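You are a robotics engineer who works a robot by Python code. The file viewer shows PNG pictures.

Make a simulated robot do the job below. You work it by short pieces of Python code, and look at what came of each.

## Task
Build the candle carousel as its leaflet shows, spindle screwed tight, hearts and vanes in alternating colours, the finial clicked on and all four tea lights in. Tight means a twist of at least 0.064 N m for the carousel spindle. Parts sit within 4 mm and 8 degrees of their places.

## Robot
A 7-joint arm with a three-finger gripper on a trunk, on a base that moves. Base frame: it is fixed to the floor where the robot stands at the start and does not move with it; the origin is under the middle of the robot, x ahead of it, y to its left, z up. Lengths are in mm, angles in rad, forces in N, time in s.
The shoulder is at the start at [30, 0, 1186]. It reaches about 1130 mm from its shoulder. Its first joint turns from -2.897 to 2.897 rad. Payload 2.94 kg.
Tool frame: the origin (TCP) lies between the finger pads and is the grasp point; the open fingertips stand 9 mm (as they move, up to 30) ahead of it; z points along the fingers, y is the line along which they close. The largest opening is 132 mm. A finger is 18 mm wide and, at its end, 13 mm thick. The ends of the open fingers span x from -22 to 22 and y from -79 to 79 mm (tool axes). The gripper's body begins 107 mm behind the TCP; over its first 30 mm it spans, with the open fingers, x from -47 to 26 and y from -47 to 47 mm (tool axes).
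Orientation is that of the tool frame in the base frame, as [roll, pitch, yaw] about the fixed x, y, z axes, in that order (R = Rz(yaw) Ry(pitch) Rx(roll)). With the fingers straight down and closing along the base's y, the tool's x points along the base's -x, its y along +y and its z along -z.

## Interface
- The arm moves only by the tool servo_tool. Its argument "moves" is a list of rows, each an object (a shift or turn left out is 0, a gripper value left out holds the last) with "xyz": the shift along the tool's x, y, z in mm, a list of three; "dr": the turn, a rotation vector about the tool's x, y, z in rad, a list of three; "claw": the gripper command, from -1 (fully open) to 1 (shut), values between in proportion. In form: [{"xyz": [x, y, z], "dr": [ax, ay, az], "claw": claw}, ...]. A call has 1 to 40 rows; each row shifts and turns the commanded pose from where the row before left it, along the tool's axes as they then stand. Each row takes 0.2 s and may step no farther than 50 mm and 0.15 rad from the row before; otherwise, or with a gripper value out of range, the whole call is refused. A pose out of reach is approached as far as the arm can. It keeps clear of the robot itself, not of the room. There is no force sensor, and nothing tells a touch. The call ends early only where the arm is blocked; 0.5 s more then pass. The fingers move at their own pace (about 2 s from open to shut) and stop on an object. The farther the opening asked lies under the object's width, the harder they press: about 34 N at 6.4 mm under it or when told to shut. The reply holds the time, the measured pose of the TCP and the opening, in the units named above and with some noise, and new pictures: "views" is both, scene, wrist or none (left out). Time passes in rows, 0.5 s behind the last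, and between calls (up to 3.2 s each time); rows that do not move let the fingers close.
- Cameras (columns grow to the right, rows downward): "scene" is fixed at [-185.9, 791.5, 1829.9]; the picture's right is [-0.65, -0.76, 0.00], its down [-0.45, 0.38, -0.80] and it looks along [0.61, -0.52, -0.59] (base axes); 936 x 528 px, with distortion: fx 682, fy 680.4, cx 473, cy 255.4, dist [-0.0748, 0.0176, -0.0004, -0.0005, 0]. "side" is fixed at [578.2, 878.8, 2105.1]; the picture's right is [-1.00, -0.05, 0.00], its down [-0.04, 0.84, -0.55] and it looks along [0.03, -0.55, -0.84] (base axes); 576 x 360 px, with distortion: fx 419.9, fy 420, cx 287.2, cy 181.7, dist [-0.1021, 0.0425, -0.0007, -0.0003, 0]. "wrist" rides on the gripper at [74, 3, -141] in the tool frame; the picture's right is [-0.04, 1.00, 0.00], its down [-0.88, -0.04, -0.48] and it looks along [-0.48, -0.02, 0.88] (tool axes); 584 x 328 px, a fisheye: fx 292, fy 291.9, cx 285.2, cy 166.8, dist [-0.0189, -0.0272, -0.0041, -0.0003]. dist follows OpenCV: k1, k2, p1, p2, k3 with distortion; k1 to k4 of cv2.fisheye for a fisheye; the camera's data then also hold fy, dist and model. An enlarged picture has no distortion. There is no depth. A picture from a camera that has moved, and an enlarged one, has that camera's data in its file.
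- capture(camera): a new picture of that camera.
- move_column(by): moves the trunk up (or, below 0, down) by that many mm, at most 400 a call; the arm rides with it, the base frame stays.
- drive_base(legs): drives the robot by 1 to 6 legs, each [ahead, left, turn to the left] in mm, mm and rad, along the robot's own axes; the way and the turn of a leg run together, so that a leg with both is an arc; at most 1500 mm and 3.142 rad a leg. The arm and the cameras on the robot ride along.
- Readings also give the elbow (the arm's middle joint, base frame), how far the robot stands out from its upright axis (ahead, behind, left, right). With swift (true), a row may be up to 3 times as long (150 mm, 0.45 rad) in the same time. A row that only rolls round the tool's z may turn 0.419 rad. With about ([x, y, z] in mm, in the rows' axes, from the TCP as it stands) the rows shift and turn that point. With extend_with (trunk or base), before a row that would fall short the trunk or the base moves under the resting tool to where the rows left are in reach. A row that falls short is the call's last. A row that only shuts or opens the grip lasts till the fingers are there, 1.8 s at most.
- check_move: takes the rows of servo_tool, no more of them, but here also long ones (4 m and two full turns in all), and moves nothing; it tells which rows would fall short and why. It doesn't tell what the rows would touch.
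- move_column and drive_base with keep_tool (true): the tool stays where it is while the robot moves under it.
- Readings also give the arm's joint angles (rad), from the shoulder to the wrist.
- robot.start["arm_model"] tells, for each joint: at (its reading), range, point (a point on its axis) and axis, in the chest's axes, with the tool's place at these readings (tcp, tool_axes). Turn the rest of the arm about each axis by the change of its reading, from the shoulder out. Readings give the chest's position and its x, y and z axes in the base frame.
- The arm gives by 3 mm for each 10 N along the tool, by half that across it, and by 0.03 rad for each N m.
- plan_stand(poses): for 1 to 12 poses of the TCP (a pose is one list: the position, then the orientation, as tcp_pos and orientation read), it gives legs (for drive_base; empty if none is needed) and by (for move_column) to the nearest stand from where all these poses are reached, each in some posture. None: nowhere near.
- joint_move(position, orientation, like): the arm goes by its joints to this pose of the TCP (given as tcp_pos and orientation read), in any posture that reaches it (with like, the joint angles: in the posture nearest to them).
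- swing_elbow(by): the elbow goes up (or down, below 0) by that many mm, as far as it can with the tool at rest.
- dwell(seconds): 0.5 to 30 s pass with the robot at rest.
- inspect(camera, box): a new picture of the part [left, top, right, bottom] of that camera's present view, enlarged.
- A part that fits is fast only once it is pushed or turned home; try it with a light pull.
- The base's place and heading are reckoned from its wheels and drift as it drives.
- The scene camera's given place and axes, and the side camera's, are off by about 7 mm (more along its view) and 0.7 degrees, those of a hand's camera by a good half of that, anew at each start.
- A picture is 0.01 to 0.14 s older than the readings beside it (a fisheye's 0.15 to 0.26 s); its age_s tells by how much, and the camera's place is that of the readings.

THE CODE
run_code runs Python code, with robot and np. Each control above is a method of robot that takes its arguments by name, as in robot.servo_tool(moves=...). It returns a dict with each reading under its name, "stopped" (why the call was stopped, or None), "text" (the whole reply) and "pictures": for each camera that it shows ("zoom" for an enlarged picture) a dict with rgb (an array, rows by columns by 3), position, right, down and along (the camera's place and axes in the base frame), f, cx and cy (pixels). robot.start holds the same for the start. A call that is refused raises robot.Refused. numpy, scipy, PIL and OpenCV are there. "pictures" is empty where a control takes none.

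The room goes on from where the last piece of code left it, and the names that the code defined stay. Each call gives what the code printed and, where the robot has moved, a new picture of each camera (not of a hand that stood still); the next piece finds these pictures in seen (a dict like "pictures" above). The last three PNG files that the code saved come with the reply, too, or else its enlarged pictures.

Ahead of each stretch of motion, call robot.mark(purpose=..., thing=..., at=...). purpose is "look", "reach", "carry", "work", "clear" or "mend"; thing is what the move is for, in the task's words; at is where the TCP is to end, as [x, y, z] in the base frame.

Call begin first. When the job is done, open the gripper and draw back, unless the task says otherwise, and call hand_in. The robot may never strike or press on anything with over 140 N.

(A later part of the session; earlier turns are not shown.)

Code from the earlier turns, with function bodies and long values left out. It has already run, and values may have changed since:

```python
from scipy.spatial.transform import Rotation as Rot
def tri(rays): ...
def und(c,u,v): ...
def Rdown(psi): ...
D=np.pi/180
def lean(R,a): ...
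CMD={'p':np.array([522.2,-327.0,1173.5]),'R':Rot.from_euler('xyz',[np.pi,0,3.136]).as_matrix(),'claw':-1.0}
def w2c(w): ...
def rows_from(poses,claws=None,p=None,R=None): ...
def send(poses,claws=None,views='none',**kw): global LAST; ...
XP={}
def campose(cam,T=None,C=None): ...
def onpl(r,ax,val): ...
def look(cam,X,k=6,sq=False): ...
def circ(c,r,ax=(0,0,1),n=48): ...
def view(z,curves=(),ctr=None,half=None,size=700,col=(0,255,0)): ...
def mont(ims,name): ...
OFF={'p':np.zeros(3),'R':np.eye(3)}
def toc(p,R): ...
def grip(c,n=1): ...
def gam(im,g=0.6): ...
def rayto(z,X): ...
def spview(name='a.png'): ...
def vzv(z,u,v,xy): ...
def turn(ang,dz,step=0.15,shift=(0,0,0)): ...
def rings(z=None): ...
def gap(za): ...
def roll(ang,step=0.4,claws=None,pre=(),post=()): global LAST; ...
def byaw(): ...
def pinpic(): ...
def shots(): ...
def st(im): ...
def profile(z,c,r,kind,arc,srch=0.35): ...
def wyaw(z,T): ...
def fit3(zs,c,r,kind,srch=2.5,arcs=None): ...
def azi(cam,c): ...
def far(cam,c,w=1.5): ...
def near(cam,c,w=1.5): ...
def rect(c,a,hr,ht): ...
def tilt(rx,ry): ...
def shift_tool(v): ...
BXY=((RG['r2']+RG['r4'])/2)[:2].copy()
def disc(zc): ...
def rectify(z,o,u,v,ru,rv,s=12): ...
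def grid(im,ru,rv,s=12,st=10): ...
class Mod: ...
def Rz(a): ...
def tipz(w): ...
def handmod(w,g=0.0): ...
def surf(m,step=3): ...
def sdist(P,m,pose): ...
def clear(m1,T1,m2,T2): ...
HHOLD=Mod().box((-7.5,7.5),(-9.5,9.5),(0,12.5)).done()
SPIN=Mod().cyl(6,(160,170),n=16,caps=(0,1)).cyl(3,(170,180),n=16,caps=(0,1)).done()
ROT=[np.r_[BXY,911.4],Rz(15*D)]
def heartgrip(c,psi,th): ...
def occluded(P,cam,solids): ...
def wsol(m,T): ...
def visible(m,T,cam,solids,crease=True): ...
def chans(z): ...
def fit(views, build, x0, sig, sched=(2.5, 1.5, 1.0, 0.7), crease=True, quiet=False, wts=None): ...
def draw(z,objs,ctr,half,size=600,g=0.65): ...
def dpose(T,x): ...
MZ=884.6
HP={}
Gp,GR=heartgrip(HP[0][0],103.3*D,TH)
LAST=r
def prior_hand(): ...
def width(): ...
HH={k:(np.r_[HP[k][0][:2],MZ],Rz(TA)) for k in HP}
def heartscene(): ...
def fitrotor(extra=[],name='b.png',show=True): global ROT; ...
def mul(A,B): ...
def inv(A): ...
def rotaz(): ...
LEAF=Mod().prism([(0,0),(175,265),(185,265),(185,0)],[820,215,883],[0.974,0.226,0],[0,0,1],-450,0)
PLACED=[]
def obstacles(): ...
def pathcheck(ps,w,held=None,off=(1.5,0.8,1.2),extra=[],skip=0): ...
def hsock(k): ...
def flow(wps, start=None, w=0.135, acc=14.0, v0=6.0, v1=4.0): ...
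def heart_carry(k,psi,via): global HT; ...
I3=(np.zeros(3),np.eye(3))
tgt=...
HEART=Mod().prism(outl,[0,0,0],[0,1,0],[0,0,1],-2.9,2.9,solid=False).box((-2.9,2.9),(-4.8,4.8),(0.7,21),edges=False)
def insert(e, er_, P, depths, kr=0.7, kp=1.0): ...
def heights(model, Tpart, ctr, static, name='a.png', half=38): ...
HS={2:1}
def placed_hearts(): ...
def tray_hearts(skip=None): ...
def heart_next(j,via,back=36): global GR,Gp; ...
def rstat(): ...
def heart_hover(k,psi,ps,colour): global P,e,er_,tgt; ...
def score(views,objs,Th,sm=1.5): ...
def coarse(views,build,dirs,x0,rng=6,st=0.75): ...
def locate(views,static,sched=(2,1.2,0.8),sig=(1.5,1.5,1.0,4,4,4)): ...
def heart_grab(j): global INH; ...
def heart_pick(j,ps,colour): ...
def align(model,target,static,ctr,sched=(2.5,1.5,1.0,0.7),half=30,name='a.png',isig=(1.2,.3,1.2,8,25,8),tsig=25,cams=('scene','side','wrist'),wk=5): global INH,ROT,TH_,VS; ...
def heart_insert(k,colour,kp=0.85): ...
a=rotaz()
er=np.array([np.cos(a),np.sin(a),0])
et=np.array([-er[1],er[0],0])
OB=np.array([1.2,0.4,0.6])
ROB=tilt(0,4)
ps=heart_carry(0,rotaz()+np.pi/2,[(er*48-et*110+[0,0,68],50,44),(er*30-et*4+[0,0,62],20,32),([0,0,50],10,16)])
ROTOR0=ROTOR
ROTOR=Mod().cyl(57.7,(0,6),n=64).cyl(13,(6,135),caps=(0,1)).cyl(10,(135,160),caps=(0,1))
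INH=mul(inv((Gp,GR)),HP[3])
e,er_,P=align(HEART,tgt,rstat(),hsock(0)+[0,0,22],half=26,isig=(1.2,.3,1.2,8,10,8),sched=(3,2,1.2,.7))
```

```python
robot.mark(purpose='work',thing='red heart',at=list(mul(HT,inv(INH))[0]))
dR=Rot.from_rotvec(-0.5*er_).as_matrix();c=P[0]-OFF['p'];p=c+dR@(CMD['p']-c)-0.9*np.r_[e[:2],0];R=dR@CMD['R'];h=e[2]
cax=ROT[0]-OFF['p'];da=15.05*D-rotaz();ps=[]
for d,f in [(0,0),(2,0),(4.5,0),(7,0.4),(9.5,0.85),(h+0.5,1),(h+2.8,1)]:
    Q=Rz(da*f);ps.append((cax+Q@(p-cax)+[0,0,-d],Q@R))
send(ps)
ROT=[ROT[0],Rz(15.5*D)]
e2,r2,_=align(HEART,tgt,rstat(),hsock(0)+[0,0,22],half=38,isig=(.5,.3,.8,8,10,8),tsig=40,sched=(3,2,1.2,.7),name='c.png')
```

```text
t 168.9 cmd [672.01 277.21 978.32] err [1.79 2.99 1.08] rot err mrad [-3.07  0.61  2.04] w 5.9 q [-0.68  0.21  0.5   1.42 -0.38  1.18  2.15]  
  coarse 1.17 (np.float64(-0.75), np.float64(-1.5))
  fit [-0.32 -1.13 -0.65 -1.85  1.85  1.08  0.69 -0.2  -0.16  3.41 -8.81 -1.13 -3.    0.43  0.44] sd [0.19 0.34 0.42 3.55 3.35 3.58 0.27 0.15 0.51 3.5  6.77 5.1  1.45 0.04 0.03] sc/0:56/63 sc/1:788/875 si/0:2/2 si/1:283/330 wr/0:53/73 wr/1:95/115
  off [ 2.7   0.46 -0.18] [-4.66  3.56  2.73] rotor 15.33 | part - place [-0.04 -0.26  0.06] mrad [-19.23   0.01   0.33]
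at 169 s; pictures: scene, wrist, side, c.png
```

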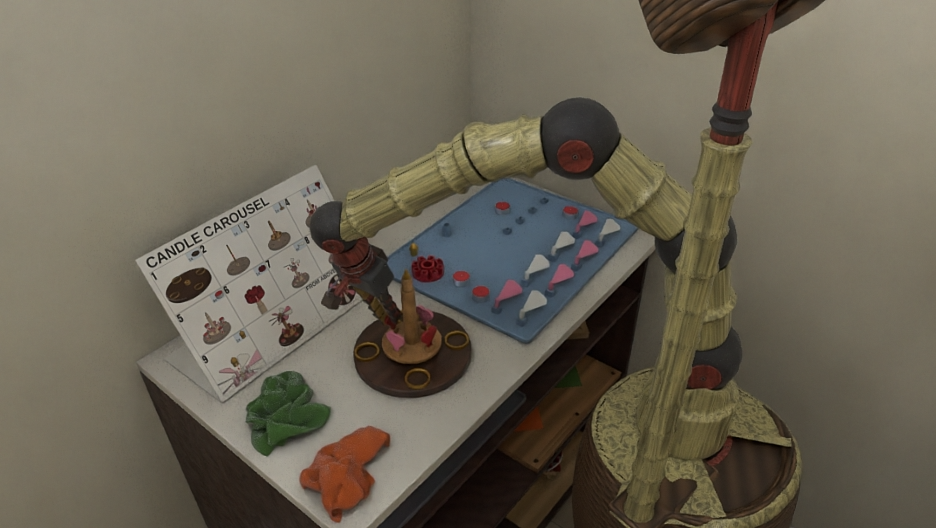

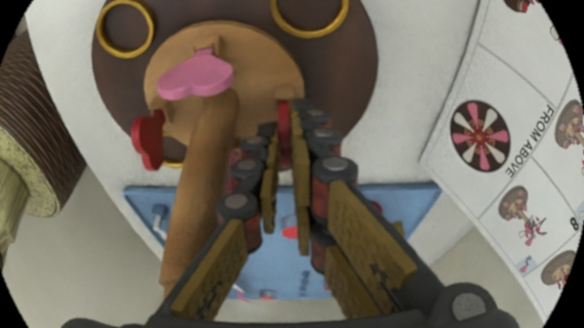

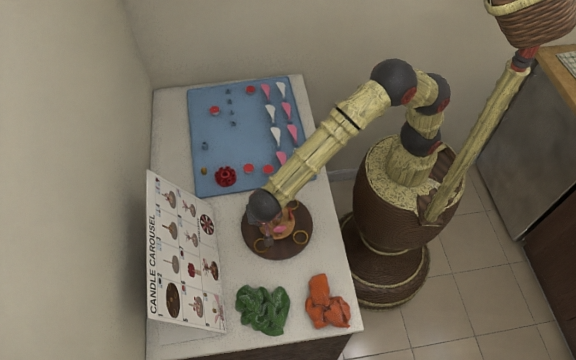

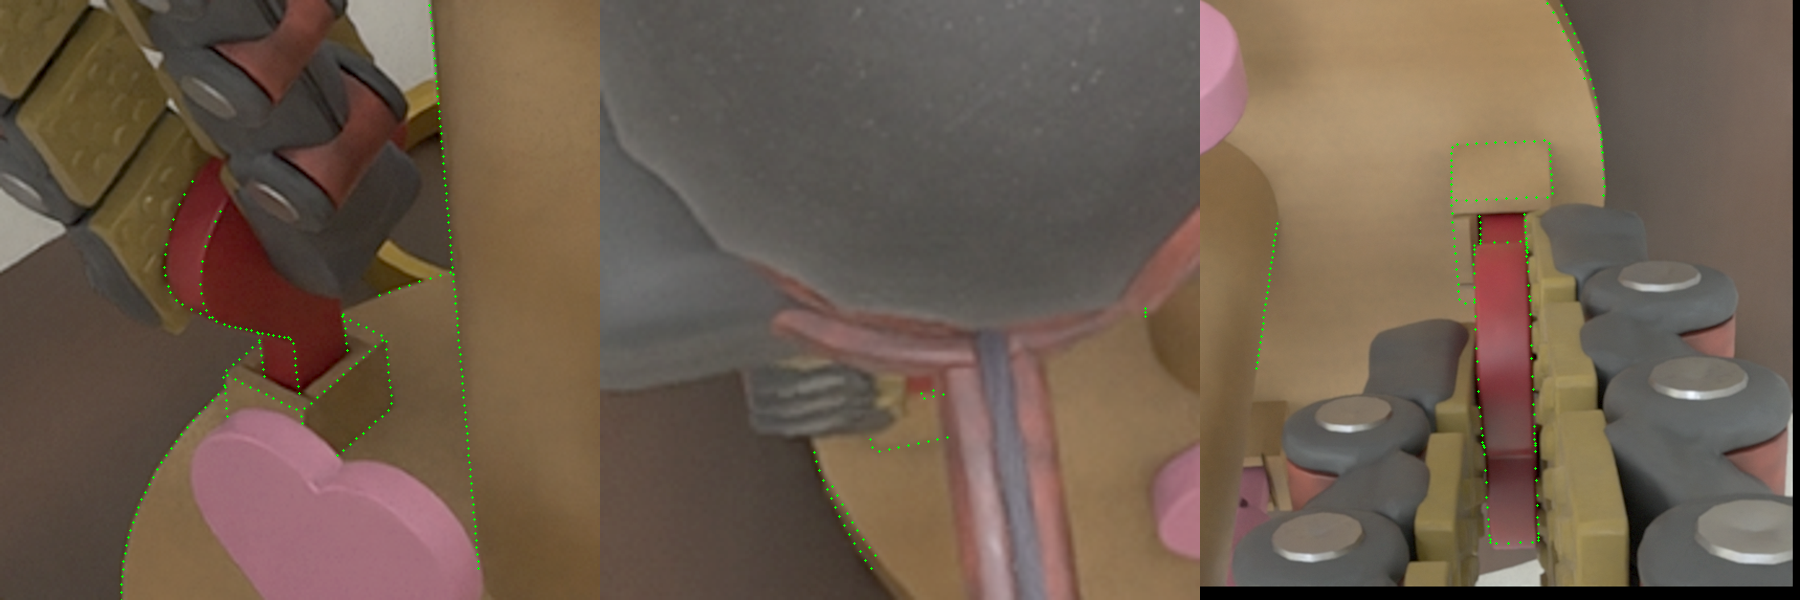

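```python
robot.mark(purpose='clear',thing='red heart',at=list(CMD['p']-CMD['R'][:,2]*36))
p=CMD['p']+[0,0,2.0];send([(p,CMD['R'])]*2,[None,w2c(13)]);HS[0]=1
def full(cam,u,v):
    c,R=campose(cam);return c,R@np.r_[und(cam,u,v),1]
for n,q in dict(FR=(663,234),BR=(474,162),BL=(138,360),lBR=(379,289),lBL=(221,402)).items(): print(n,onpl(full('scene',*q),2,882.5))
for n,q in dict(lTL=((136,259),(147,318)),lTR=((316,165),(147,170))).items(): print(n,tri([full('scene',*q[0]),full('side',*q[1])]))
TEA=Mod().cyl(18.9,(0,17),n=48).done()
RING=Mod().cyl(23.45,(0,7),n=56,solid=False).done()
RINGS=Mod().cyl(23.45,(0,7),n=16)
TP={};ims=[]
for n in 'ABCD':
    c=np.r_[XP['c'+n][:2],MZ];vs=[look('scene',c+[0,0,8]),look('side',c+[0,0,8])]
    def build(x): return [(TEA,(c+x,np.eye(3)),1)],None
    x=fit(vs,build,np.zeros(3),[1,1,1]);TP[n]=(c+x,np.eye(3));print(n,TP[n][0]);ims.append(draw(vs[0],build(x)[0],c+[0,0,8],28,400))
mont(ims,'a.png')
```

```text
t 169.7 cmd [672.01 277.21 980.32] err [3.29 1.79 1.08] rot err mrad [-3.36  1.68  1.6 ] w 12.7 q [-0.68  0.21  0.5   1.42 -0.38  1.18  2.15]  
FR [ 567.58 -456.5   882.5 ]
BR [1151.7  -342.93  882.5 ]
BL [970.62 685.18 882.5 ]
lBR [844.98 194.47 882.5 ]
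lBL [759.95 602.76 882.5 ]
lTL (array([ 904.77,  634.05, 1143.27]), [1.1913553618217723, 1.1913553618217012])
lTR (array([ 993.47,  227.9 , 1142.1 ]), [1.630294934390661, 1.630294934390855])
  fit [ 0.4  -0.23 -0.51] sd [0.21 0.22 0.28] sc/0:74/96 si/0:58/95
A [743.99  42.45 884.09]
  fit [ 0.2   0.07 -0.29] sd [0.18 0.2  0.26] sc/0:75/95 si/0:74/94
B [674.98  45.35 884.31]
  fit [ 0.06  0.03 -0.11] sd [0.24 0.31 0.29] sc/0:55/96 si/0:59/95
C [ 899.91 -223.49  884.49]
  fit [-0.46  0.55  0.11] sd [0.24 0.33 0.3 ] sc/0:61/95 si/0:56/95
D [ 771.52 -339.64  884.71]
at 170 s; pictures: scene, wrist, side, a.png
```

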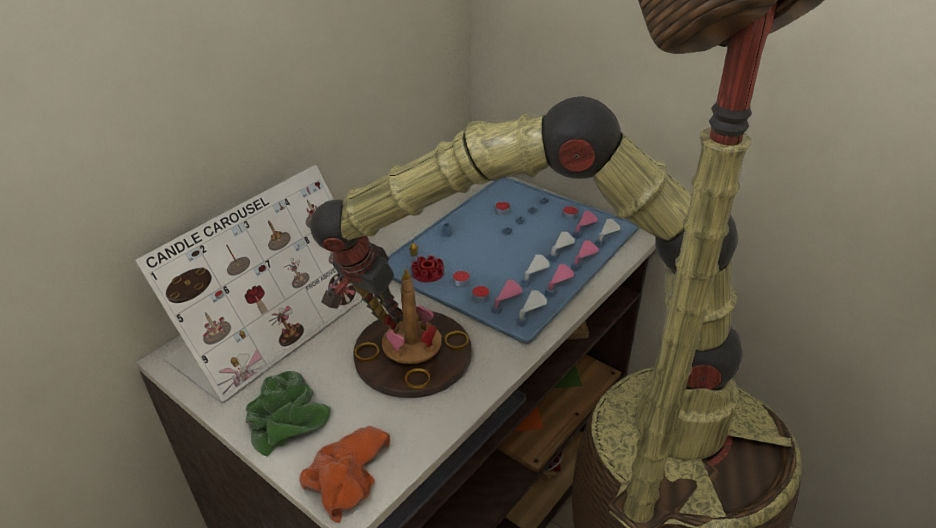

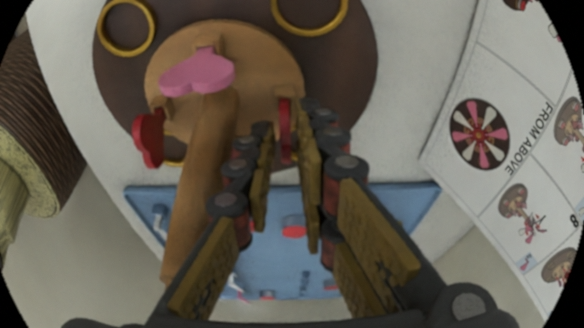

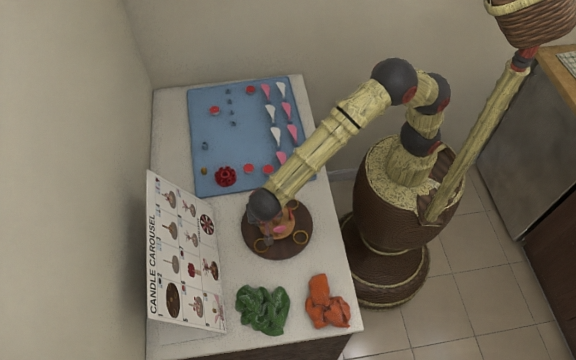

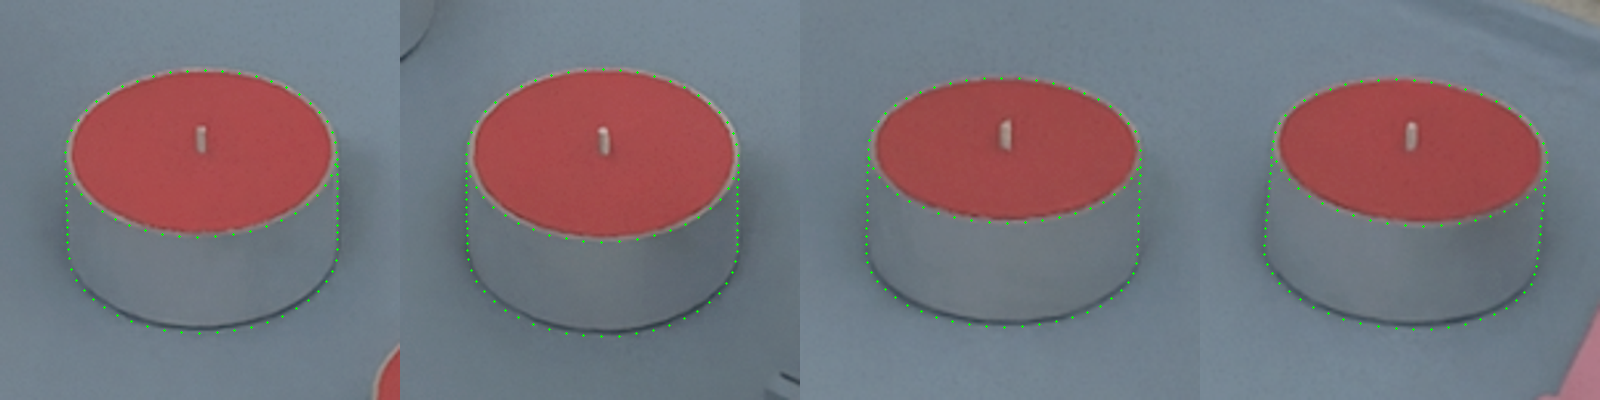

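```python
TEA=Mod().cyl(18.25,(10,17.1),n=48,caps=(0,1),solid=False);TEA.E=[e_ for e_ in TEA.E if abs(e_[0][2]-e_[1][2])<1e-6];TEA.cyl(17.5,(0,16.5),n=16,edges=False);TEA.done()
TEAS=Mod().cyl(19,(0,17),n=16)
for n in 'ABCD': TP[n]=(np.r_[XP['c'+n][:2],MZ],np.eye(3))
WALL=Mod().box((-400,700),(-50,0),(0,1500),R=Rz(11*D),o=(567.6,-456.5,500))
def obstacles(): return [('rotor',ROTOR0,ROT),('spindle',SPIN,ROT),('leaflet',LEAF,I3)]+PLACED
def pathcheck(ps,w,held=None,off=(1.5,0.8,0.0),extra=[],skip=0):
    best={};prev=(CMD['p'],CMD['R']);ws=w if np.ndim(w) else [w]*len(ps)
    for i,(p,R) in enumerate(ps):
        hm=handmod(ws[i])
        for t in (0.5,1.0):
            Tt=(prev[0]+(p-prev[0])*t+off,prev[1]@Rot.from_rotvec(t*Rot.from_matrix(prev[1].T@R).as_rotvec()).as_matrix())
            for n,m,T in obstacles()+extra+[('wall',WALL,I3)]:
                if n=='wall': d=sdist(surf(hm,20)@Tt[1].T+Tt[0],m,T).min()
                elif np.linalg.norm((Tt[0]-T[0])[:2])>260 and n!='leaflet': continue
                else:
                    d=clear(hm,Tt,m,T)
                    if held is not None and i<len(ps)-skip: d=min(d,clear(held[0],mul(Tt,held[1]),m,T))
                if d<best.get(n,(1e9,))[0]: best[n]=(round(float(d),1),i)
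        prev=(p,R)
    print('  clearance',{k:v for k,v in best.items() if v[0]<40},'rows',len(ps));return min([v[0] for v in best.values()]+[99])
def pol(r,az,z): return np.array([BXY[0]+r*np.cos(az*D),BXY[1]+r*np.sin(az*D),z])
OT=np.array([2.0,0.5,-1.5]);ROT_T=tilt(1,4)
def tea_pre(n,psi):
    global Gp,GR
    GR=Rdown(psi*D);Gp=np.r_[TP[n][0][:2],923.0]-GR@[0,0.2,0];return Gp-OT+[0,0,32],ROT_T.T@GR
pre,Rp=tea_pre('A',75);p0=CMD['p'].copy();R0c=CMD['R'].copy()
ps=flow([(p0-R0c[:,2]*40,R0c,10,14),(pol(105,25,1035),R0c,30,30),(pol(150,-35,1030),lean(Rdown(85*D),-8*D),50,42),(pre+[0,0,35],Rp,25,42),(pre,Rp,0,18)])
ws=[13]*9+[52]*(len(ps)-9)
c=pathcheck(ps,ws,extra=placed_hearts(),off=(2.5,0.5,-2))
```

```text
clearance {'rotor': (1.6, 0), 'spindle': (15.3, 0), 'heart3': (26.1, 0), 'heart1': (18.3, 1), 'heart0': (3.4, 0)} rows 16
at 170 s; pictures: none, as the robot has not moved
```

```python
tleft=list('ABCD')
def tea_pick(n,ps,nopen=9):
    global INH
    robot.mark(purpose='reach',thing='tea light',at=list(Gp))
    send(ps,[None]*nopen+[w2c(52)]*(len(ps)-nopen))
    zc=look('wrist',TP[n][0]+[0,0,17],2.6);T,objs=locate([zc],[(TEA,TP[k],1) for k in tleft]+[(HHOLD,HH[k],1) for k in HH])
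    im=draw(zc,objs,TP[n][0]+[0,0,17],60,600)
    p1,R1=toc(Gp,GR);p0=CMD['p'].copy();print('  step',p1-p0)
    assert np.linalg.norm((p1-p0)[:2])<5 and abs(p1[2]-p0[2]+32)<4.5
    ps=[(np.r_[p1[:2],p0[2]+(p1[2]-p0[2])*t],R1) for t in (0.2,0.5,0.8,1.0)]
    send(ps+[ps[-1]],[None,None,None,None,w2c(33.5)])
    INH=mul(inv((Gp,GR)),TP[n]);tleft.remove(n)
    z1=look('scene',TP[n][0]+[0,0,20]);mont([im,gam(view(z1,[],TP[n][0]+[0,0,20],40,600))],'a.png')
tea_pick('A',ps)
rings();fitrotor([(m,T,0) for _,m,T in placed_hearts()])
```

```text
t 173.5 cmd [741.39  42.24 956.5 ] err [3.11 3.76 1.8 ] rot err mrad [-1.1   3.94  8.  ] w 52.2 q [-0.08  0.13  0.55  1.5  -0.    0.96  1.91]  
  coarse 4.99 (np.float64(0.0), np.float64(-0.75))
  fit [-0.2  -1.16  0.51 -1.   -1.08 -1.3 ] sd [0.26 0.32 0.46 3.9  3.59 2.98] wr/0:39/42 wr/1:22/22
  hand [744.55  43.67 958.33] off [3.16 1.44 1.83] [-1.87  3.53  6.48]
  step [ -1.16  -0.94 -35.33]
t 175.7 cmd [740.23  41.3  921.17] err [ 3.87  0.8  -0.37] rot err mrad [-1.71  4.1   4.48] w 37.6 q [-0.08  0.17  0.55  1.54  0.    0.88  1.91]  
  base centre [633.75 257.88] yaw 60.06 150.11
  fit [-0.07 -0.02  0.06 -2.7 ] sd [0.04 0.04 0.07 1.43] sc/0:749/802 si/0:731/825
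  rotor [634.13 257.8  911.58] 15.17
at 176 s; pictures: scene, wrist, side, a.png, b.png
```

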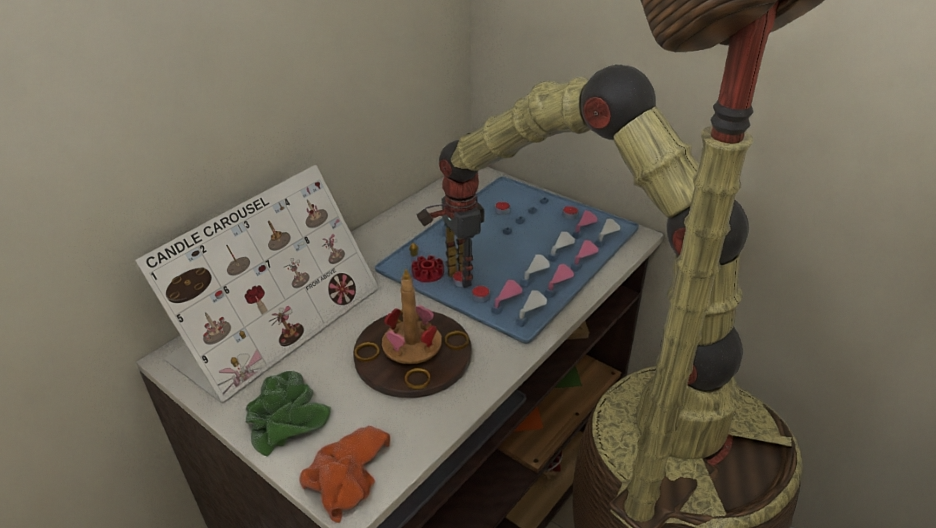

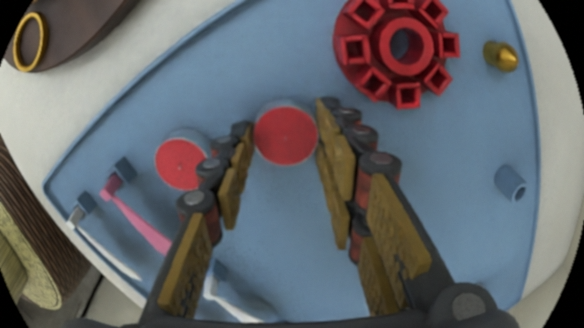

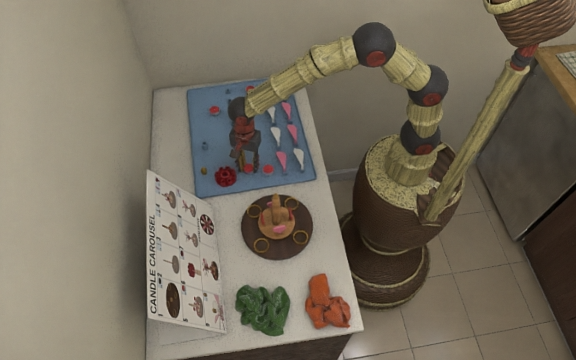

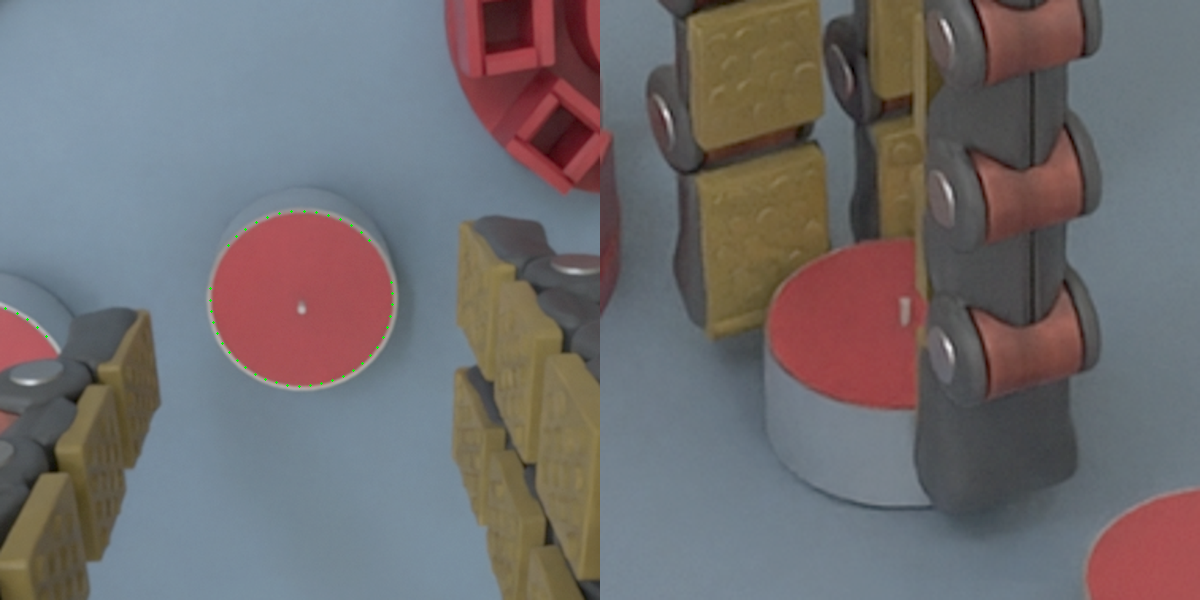

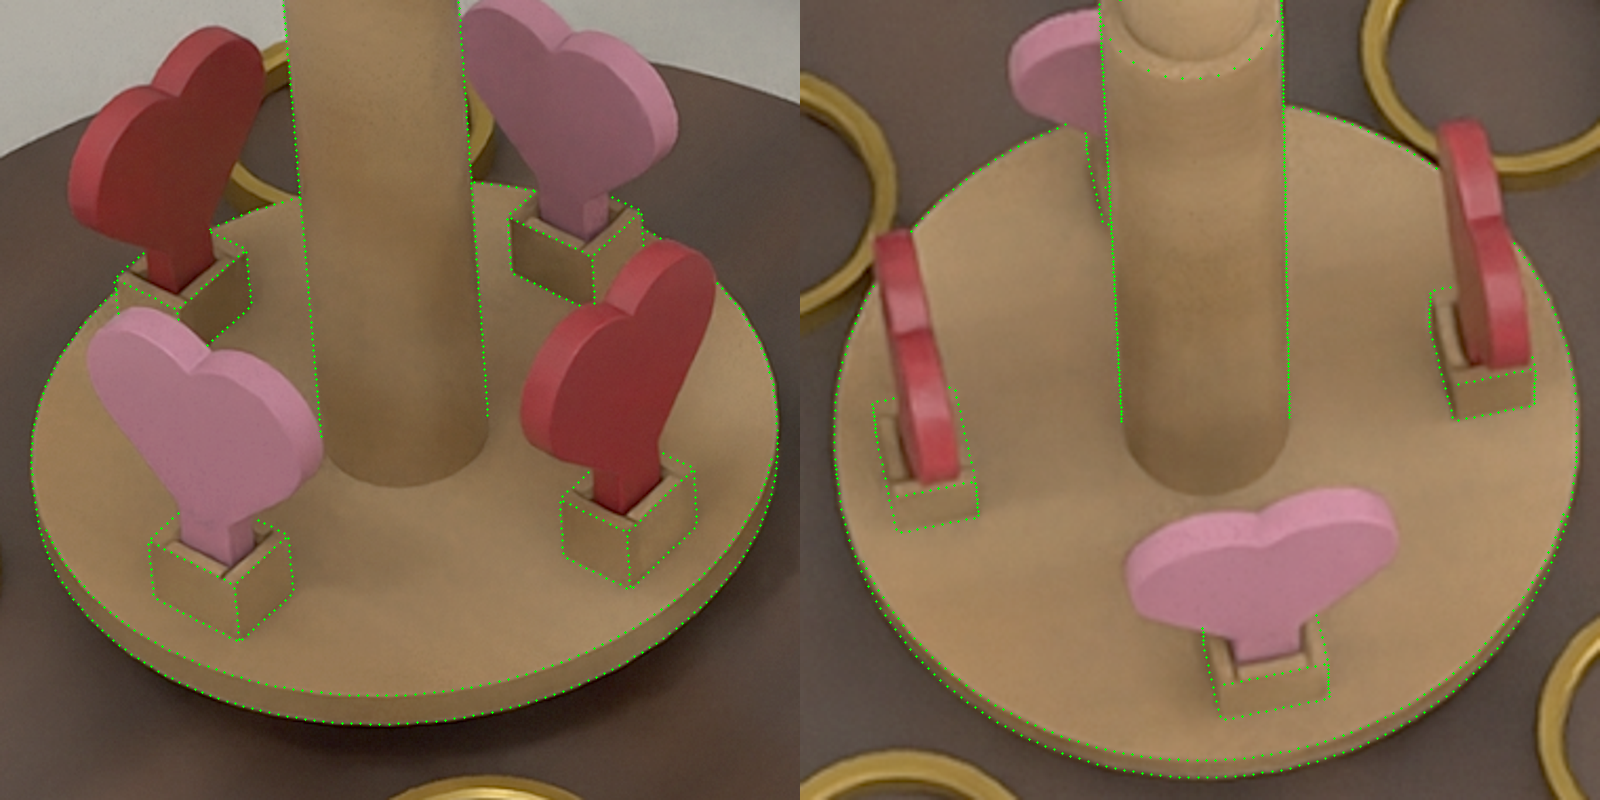

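```python
zc=look('wrist',TP['A'][0]+[0,0,17],1.9);Tq,_=locate([zc],[(TEA,TP[k],1) for k in 'AB'])
HUBW=look('wrist',XP['hub']-[0,0,8],4);HUBW['T']=Tq;FINW=look('wrist',XP['finial']-[0,0,14],8);FINW['T']=Tq
PZ=899.4
def ringT(az): return pol(87.75,az+0.05,PZ),np.eye(3)
TDONE=[]
def tea_carry(az,via):
    global HT
    HT=(ringT(az)[0],Rz((az)*D)@Rz(-np.arctan2(GR[1,0],GR[0,0])));Tg=mul(HT,inv(INH));tg=Tg[0]-OB;Rt=ROB.T@Tg[1];p0=CMD['p'].copy();R0c=CMD['R'].copy()
    return flow([(p0+[0,0,55],R0c,25,30)]+[(v[0],Rdown(v[1]*D),v[2],v[3]) for v in via]+[(tg+[0,0,52],Rt,16,30),(tg+[0,0,17],Rt,0,12)])
def tea_hover(az,ps):
    global e,er_,P,tgt
    robot.mark(purpose='carry',thing='tea light',at=list(mul(HT,inv(INH))[0]));send(ps)
    tea_align(az)
def tea_align(az,name='a.png'):
    global e,er_,P,INH
    T0_=prior_hand();hm=handmod(width(),0.8);ctr=ringT(az)[0]+[0,0,18];vs=[look('scene',ctr),look('side',ctr),look('wrist',ctr,3)];I0=INH
    stat=[(RING,ringT(az),1),(ROTOR0,ROT,1)]+[(m,T,0) for _,m,T in placed_hearts()]
    def build(x):
        T=dpose(T0_,x[:6]);return [(TEA,mul(T,dpose(I0,x[6:12])),1),(TEAS0,mul(T,dpose(I0,x[6:12])),0)]+stat+[(hm,T,0)],T
    x=coarse(vs[2:],build,np.eye(12)[:2],np.zeros(12),rng=4.5)
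    x=fit(vs,build,x,[1.5,1.5,1.5,4,4,4,.7,.4,1.2,15,15,1]);objs,T=build(x);INH=dpose(I0,x[6:12])
    OFF['p']=T[0]-CMD['p'];OFF['R']=T[1]@CMD['R'].T
    P=objs[0][1];e=P[0]-ringT(az)[0];er_=np.cross([0,0,1],P[1][:,2])
    print('  off',OFF['p'],1000*Rot.from_matrix(OFF['R']).as_rotvec(),'| light - place',e,'mrad',1000*er_)
    mont([draw(z_,objs,ctr,42,600) for z_ in vs],name)
TEAS0=Mod().cyl(19,(0.5,15.5),n=24)
OB=np.array([2.0,0.5,-1.0]);ROB=tilt(-1,4)
ps=tea_carry(60,[(pol(135,-15,995),65,60,42),(pol(112,35,992),60,30,36)])
c=pathcheck(ps,38,(TEAS,INH),extra=placed_hearts(),skip=1)
if c>4: tea_hover(60,ps)
```

```text
coarse 5.0 (np.float64(0.0), np.float64(0.0))
  fit [-0.78 -0.37  0.9  -0.51 -0.1  -0.13] sd [0.23 0.28 0.47 3.95 3.67 3.29] wr/0:28/44 wr/1:20/26
  hand [743.31  41.2  921.96] off [ 3.08 -0.1   0.79] [-2.8   4.64  4.78]
  clearance {'rotor': (9.1, 14), 'spindle': (33.7, 14), 'leaflet': (39.0, 6), 'heart0': (12.9, 13), 'heart1': (22.0, 13)} rows 15
t 179.2 cmd [675.35 333.52 955.8 ] err [ 0.85  0.58 -1.3 ] rot err mrad [-1.07  5.88  1.8 ] w 37.6 q [-0.59  0.22  0.49  1.45  0.    0.98  2.68]  
  coarse 2.13 (np.float64(0.75), np.float64(-0.75))
  fit [  0.79  -0.65   0.25  -1.28  -0.77  -1.92   0.77   0.14  -1.86  -0.84 -11.62  -0.  ] sd [ 0.2   0.19  0.31  3.42  3.52  2.31  0.24  0.2   0.38 12.63 11.94  1.  ] sc/0:17/24 sc/2:69/74 sc/3:703/770 si/0:22/29 si/2:38/51 si/3:245/302 wr/0:27/42 wr/2:37/44 wr/3:96/107
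  off [ 0.89 -0.79 -0.82] [-1.69  5.76  1.02] | light - place [-0.67 -0.72 19.04] mrad [-11.18   6.84   0.  ]
at 179 s; pictures: scene, wrist, side, a.png
```

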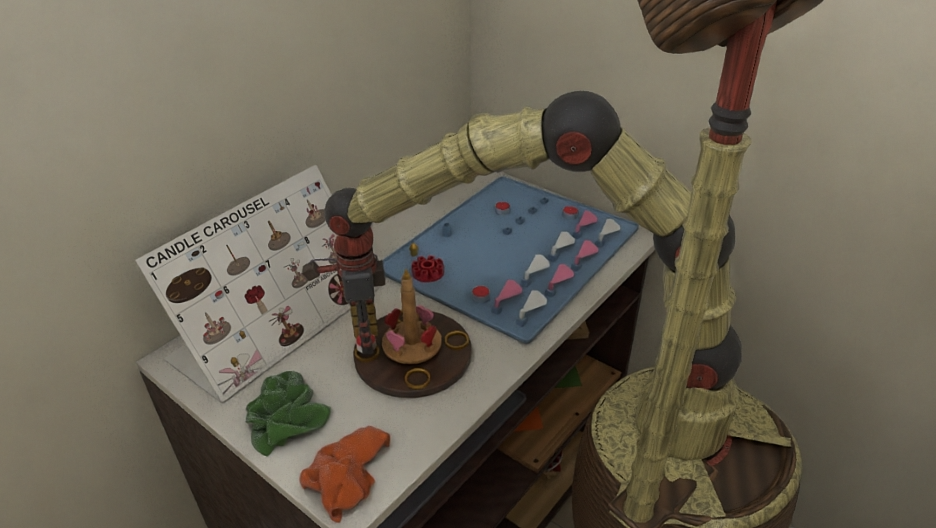

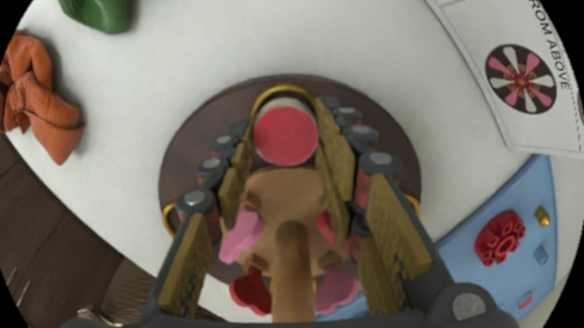

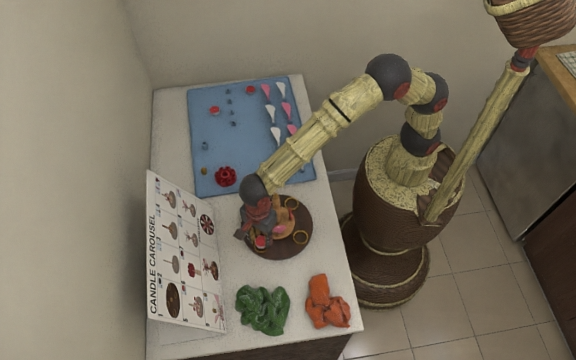

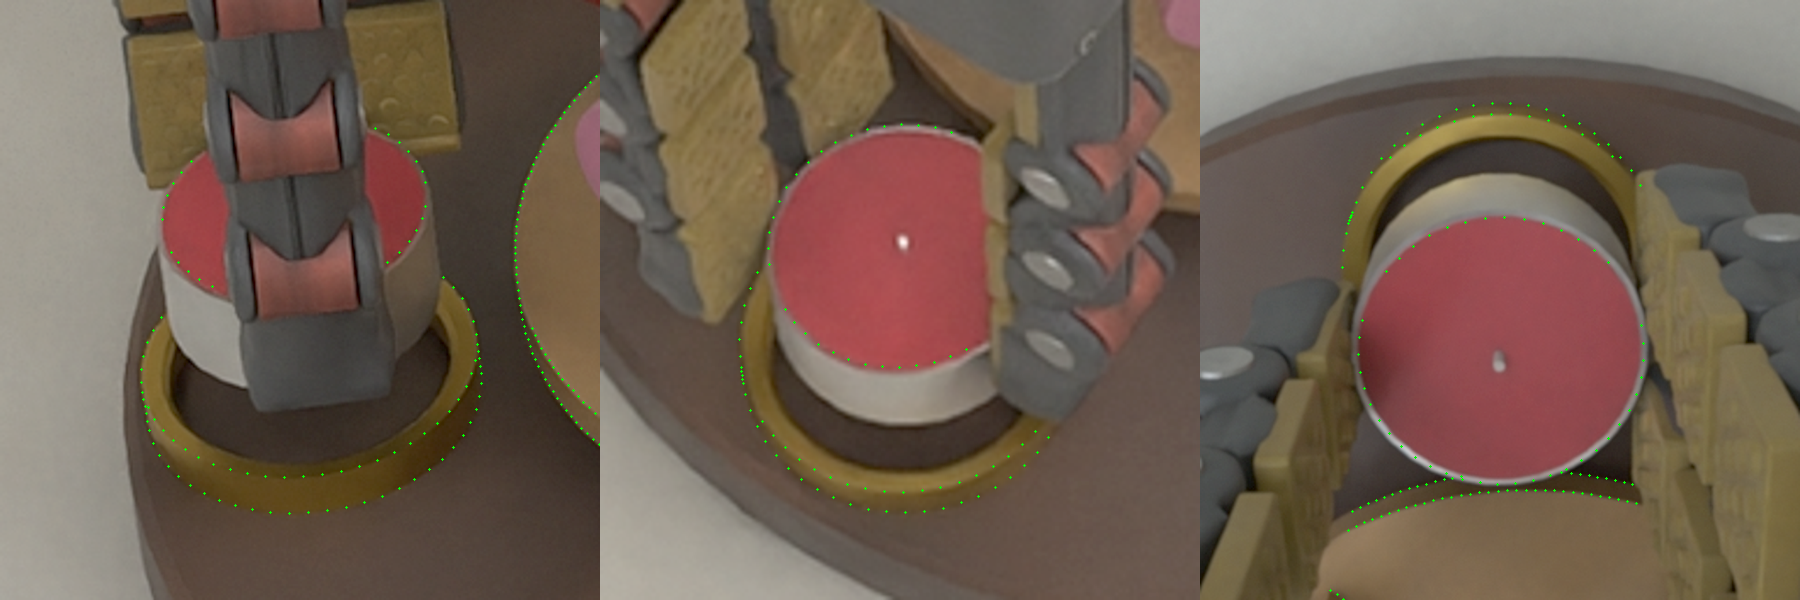

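```python
def tea_place(az):
    h=e[2];insert(e,er_,P,[3,h-11,h-7.5,h-4,h-1.5,h+0.2],kp=0.9,kr=0.4)
    tea_align(az,'c.png');assert abs(e[2])<2.0,'not down'
    robot.mark(purpose='clear',thing='tea light',at=list(CMD['p']+[0,0,40]))
    grip(w2c(48));TDONE.append(az)
def placed_teas(): return [('tea%d'%a,TEAS,ringT(a)) for a in TDONE]
tea_place(60)
OT=np.array([2.5,0.5,-0.5]);ROT_T=tilt(1,4)
pre,Rp=tea_pre('D',135);p0=CMD['p'].copy();R0c=CMD['R'].copy()
ps=flow([(p0+[0,0,45],R0c,18,22),(pol(125,35,1000),R0c,30,36),(pol(150,-25,1005),Rdown(68*D),60,44),(pre+[0,0,45],Rp,35,46),(pre,Rp,0,18)])
c=pathcheck(ps,[48]*9+[52]*(len(ps)-9),extra=placed_hearts()+placed_teas(),off=OFF['p'])
```

```text
t 180.7 cmd [675.85 334.01 936.56] err [1.75 0.69 1.64] rot err mrad [-2.58  5.75  0.82] w 37.0 q [-0.6   0.24  0.5   1.44  0.    0.95  2.68]  
  coarse 2.12 (np.float64(-0.75), np.float64(-0.75))
  fit [-0.28 -0.44  1.7   0.05 -0.41  0.35 -0.07 -0.02  0.24  4.9   9.19  0.  ] sd [ 0.21  0.18  0.35  3.68  3.56  2.5   0.26  0.19  0.42 12.58 12.01  1.  ] sc/0:13/24 sc/2:62/66 sc/3:689/770 si/0:16/29 si/2:34/41 si/3:254/304 wr/0:29/42 wr/2:27/42 wr/3:115/118
  off [ 1.34 -0.3   3.82] [-2.36  5.28  2.44] | light - place [0.35 0.35 4.2 ] mrad [ 3.04  3.29 -0.  ]
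Traceback (most recent call last):
  File "code81", line 8, in <module>
    tea_place(60)
    ~~~~~~~~~^^^^
  File "code81", line 4, in tea_place
    tea_align(az,'c.png');assert abs(e[2])<2.0,'not down'
                                 ^^^^^^^^^^^^^
AssertionError: not down
at 181 s; pictures: scene, wrist, side, c.png
```

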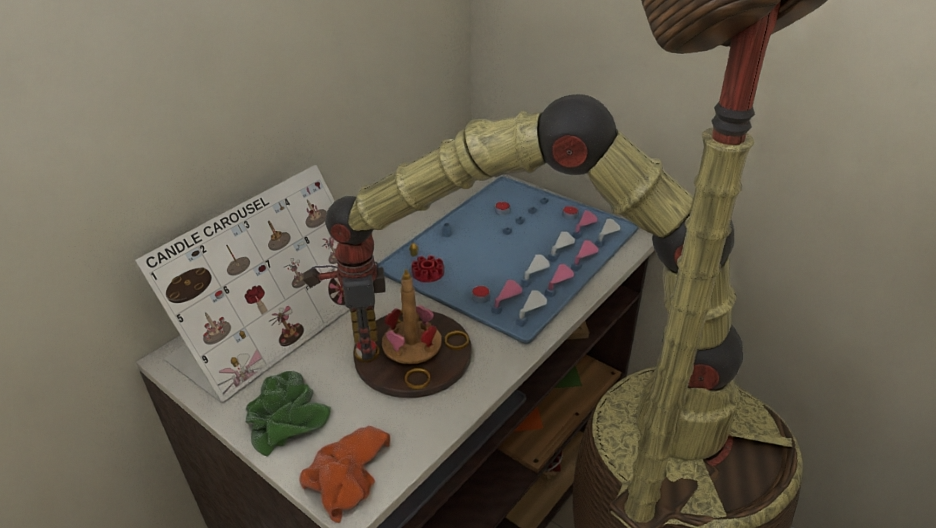

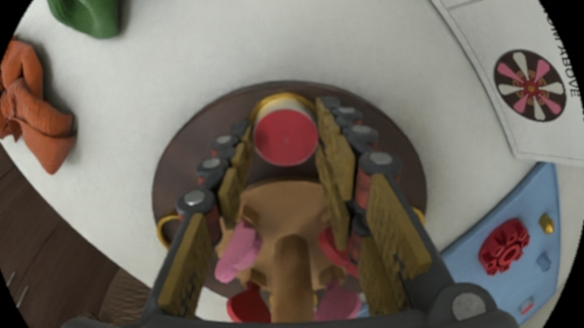

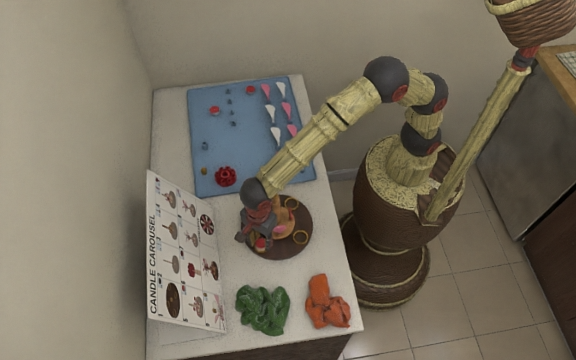

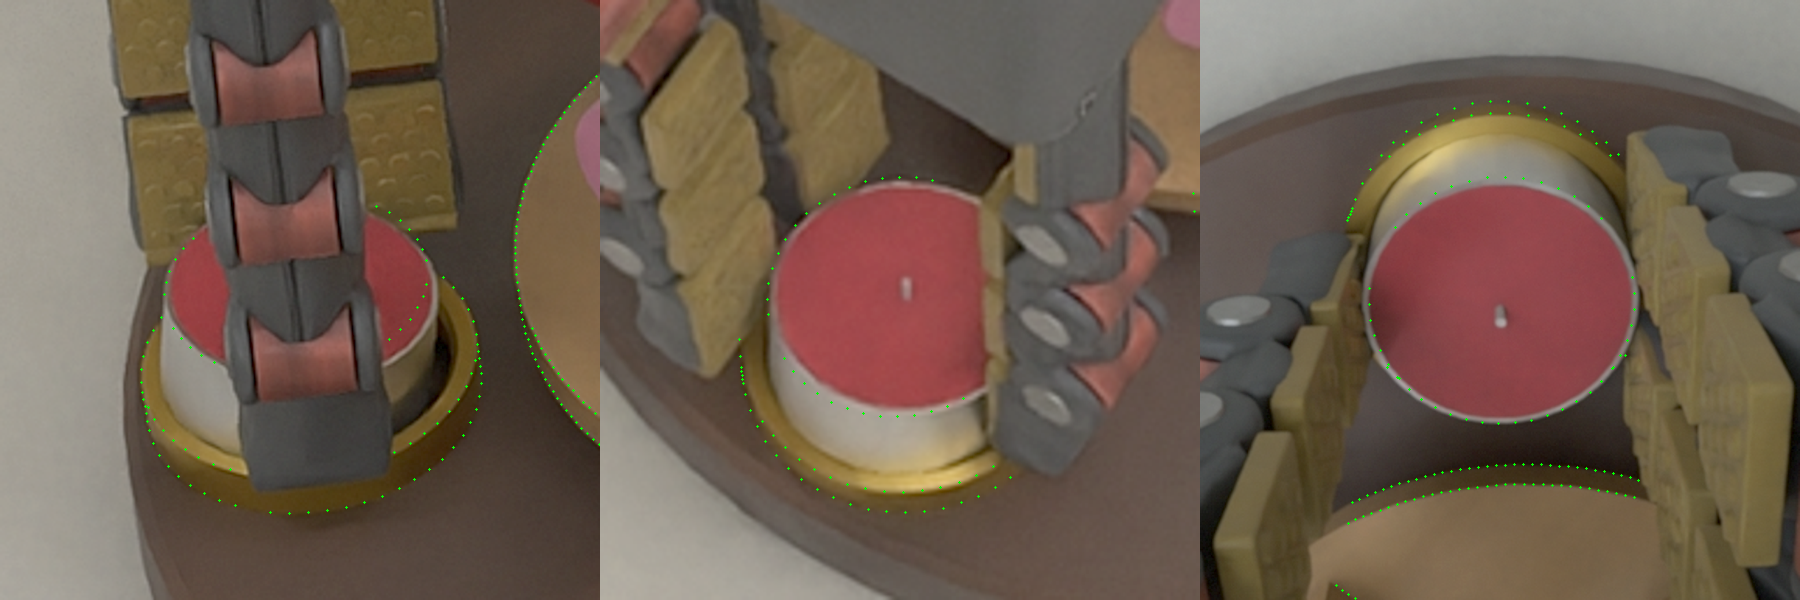

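```python
TEAF=Mod().cyl(19,(0.6,16.6),n=48,caps=(1,0)).done()
def tea_fit(az,name='a.png',rs=120):
    T0_=prior_hand();hm=handmod(width(),0.5);ctr=ringT(az)[0]+[0,0,12];vs=[look('scene',ctr),look('side',ctr),look('wrist',ctr,3.5)]
    stat=[(RING,ringT(az),1),(ROTOR0,ROT,1)];P0=(P[0]+P[1]@[0,0,17],np.eye(3))
    def build(x):
        T=dpose(T0_,x[:6]);Q=mul(dpose(P0,x[6:12]),(np.array([0,0,-17.]),np.eye(3)));return [(TEA,Q,1),(TEAF,Q,1)]+stat+[(hm,T,0)],T
    x=np.zeros(12);x[:3]=OFF['p']+CMD['p']-T0_[0]
    x=fit(vs,build,x,[1,1,1,4,4,4,1.5,1.5,2,rs,rs,1],(3,2.5,2,1.2,.8));objs,T=build(x);Q=objs[0][1]
    print('  foot',Q[0]-ringT(az)[0],'top',Q[0]+Q[1]@[0,0,17]-ringT(az)[0],'axis',Q[1][:,2]*1000,'hand off',T[0]-CMD['p'])
    mont([draw(z_,objs,ctr,32,640) for z_ in vs],name);return Q
Q=tea_fit(60)
zr=look('scene',ringT(150)[0]);zr2=look('side',ringT(150)[0])
mont([gam(view(z_,[circ(ringT(150)[0]+[0,0,7],20.5),circ(ringT(150)[0],19.5)],ringT(150)[0]+[0,0,4],27,800)) for z_ in (zr,zr2)],'b.png')
```

```text
fit [ -0.21  -0.27   1.96  -0.87  -0.69   0.13  -0.44  -0.1    0.5   78.95 -36.92   0.  ] sd [ 0.18  0.16  0.3   3.63  3.59  2.56  0.16  0.13  0.23 11.24 12.53  1.  ] sc/0:13/25 sc/1:23/39 sc/2:61/67 sc/3:688/854 si/0:29/29 si/1:22/29 si/2:38/42 si/3:265/322 wr/0:31/44 wr/1:40/44 wr/2:35/40 wr/3:87/88
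  foot [0.59 1.54 4.77] top [-0.04  0.19 21.71] axis [-36.88 -78.85 996.2 ] hand off [ 1.41 -0.13  4.08]
at 181 s; pictures: a.png, b.png
```

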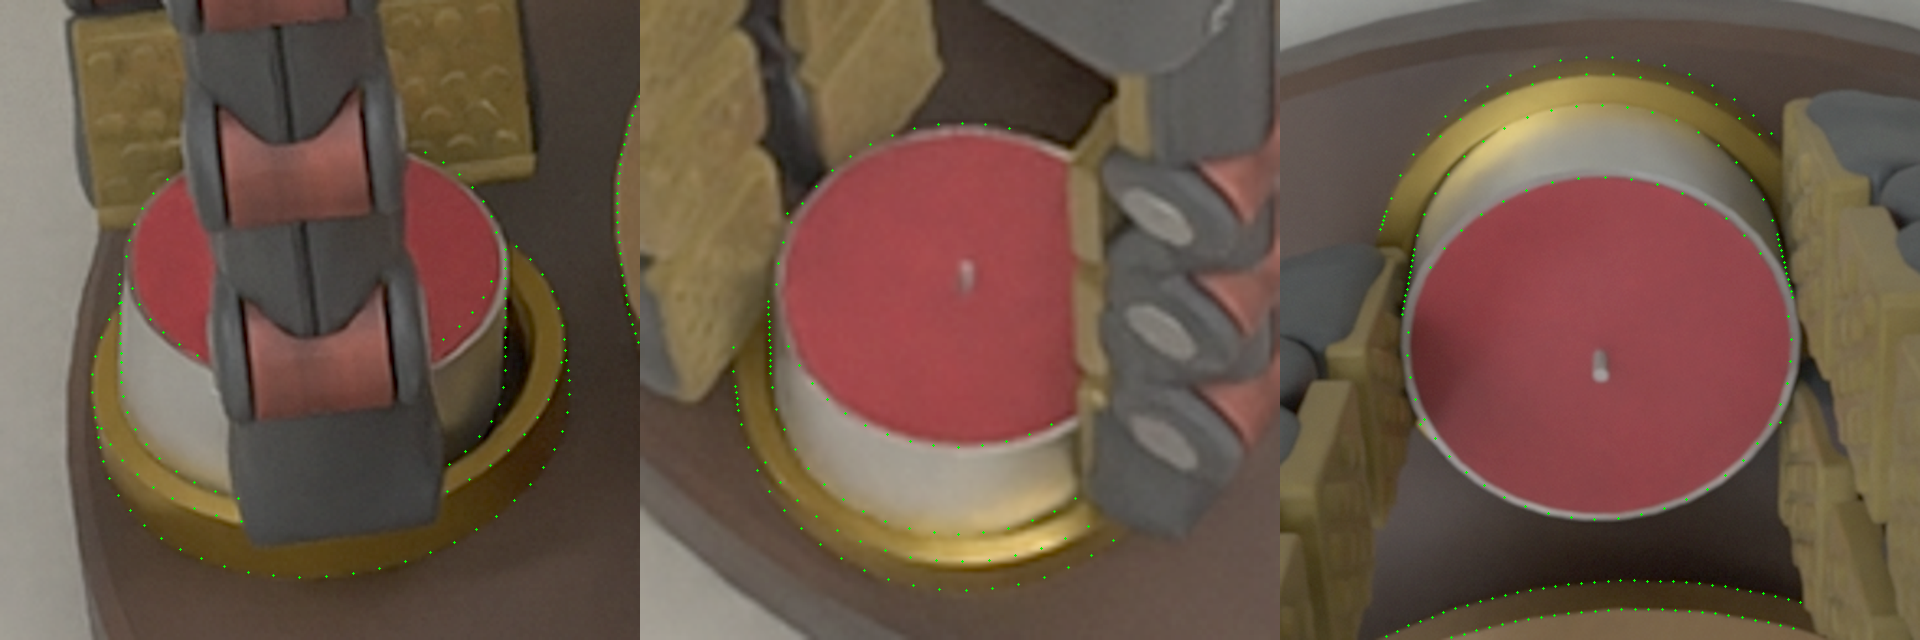

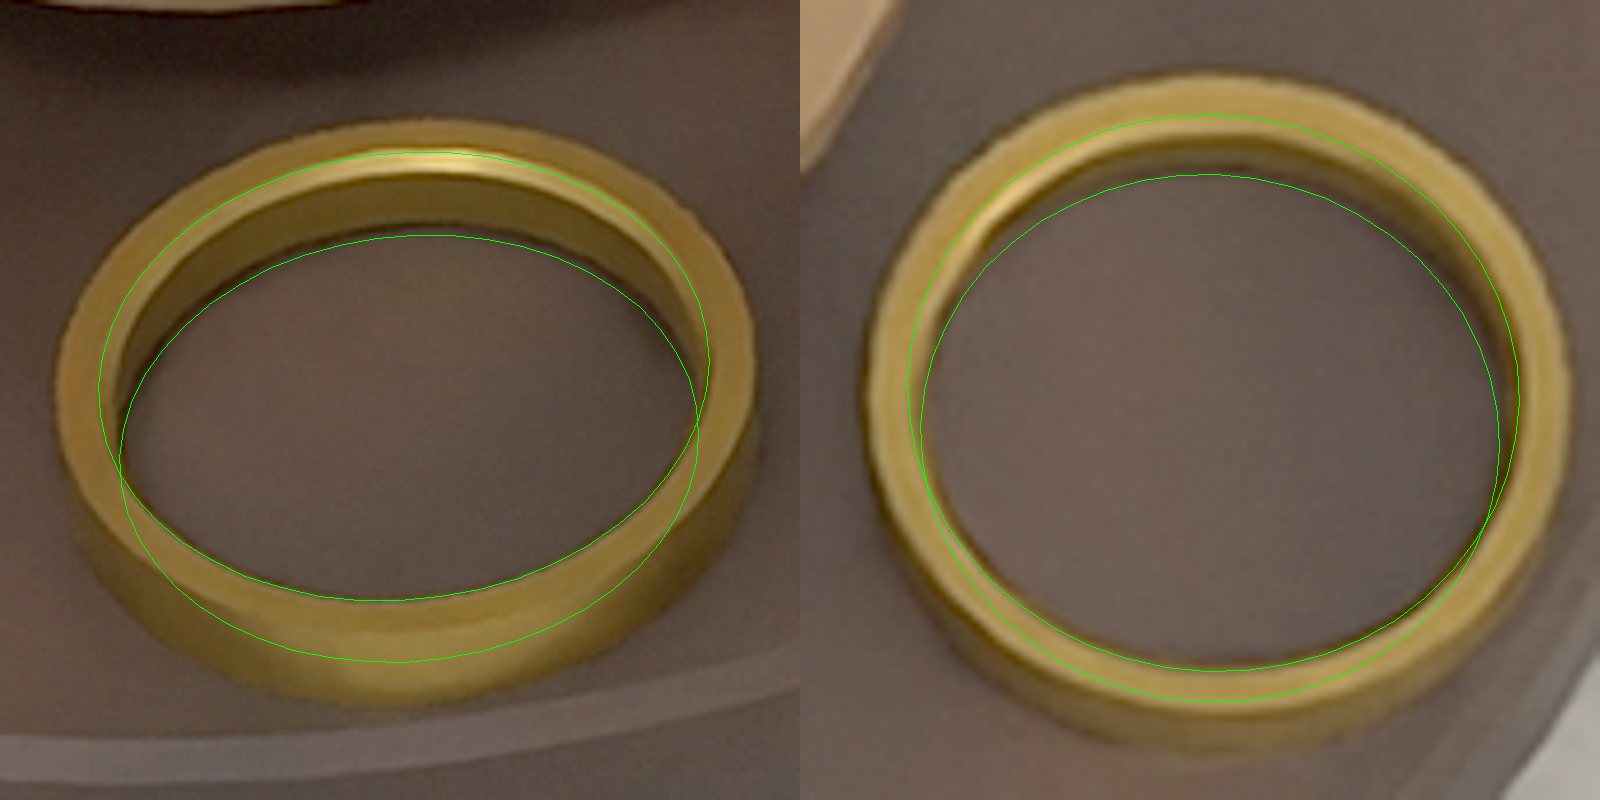

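```python
PZ=900.0
RING=Mod().cyl(23.45,(0.2,6.45),n=56,solid=False).done()
robot.mark(purpose='mend',thing='tea light',at=list(CMD['p']))
eq=Q[0]-ringT(60)[0];rq=np.cross([0,0,1],Q[1][:,2]);dR=Rot.from_rotvec(-rq).as_matrix()
c=Q[0]-np.array([1.4,-0.1,4.0]);p=c+dR@(CMD['p']-c)-np.r_[eq[:2],0];R=dR@CMD['R'];p0=CMD['p'].copy();R0c=CMD['R'].copy()
send([(p0+[0,0,5],R0c),((p0+p)/2+[0,0,8],Rot.from_rotvec(-rq/2).as_matrix()@R0c),(p+[0,0,10.5],R),(p+[0,0,9],R)])
OFF['p']=np.array([1.2,-0.4,-0.8]);P=(ringT(60)[0]+[0,0,8.5],np.eye(3))
Q=tea_fit(60,rs=60)
```

```text
t 181.7 cmd [676.61 335.34 945.57] err [1.69 1.66 0.33] rot err mrad [ 0.54 -0.3   1.06] w 37.0 q [-0.62  0.29  0.47  1.39 -0.05  1.05  2.73]  
  fit [  0.    -1.2   -1.63  -1.39  -0.3    2.28   1.75  -0.24   1.09  64.98 -23.12  -0.  ] sd [ 0.18  0.16  0.3   3.44  3.45  2.32  0.16  0.13  0.2  11.02 13.75  1.  ] sc/0:11/22 sc/1:35/38 sc/2:44/70 sc/3:689/858 si/0:23/23 si/1:28/29 si/2:34/44 si/3:273/329 wr/0:35/46 wr/1:31/38 wr/2:32/43 wr/3:101/102
  foot [2.14 0.86 9.63] top [ 1.75 -0.24 26.59] axis [-23.1  -64.93 997.62] hand off [ 2.68 -0.23 -0.97]
at 182 s; pictures: scene, wrist, side, a.png
```

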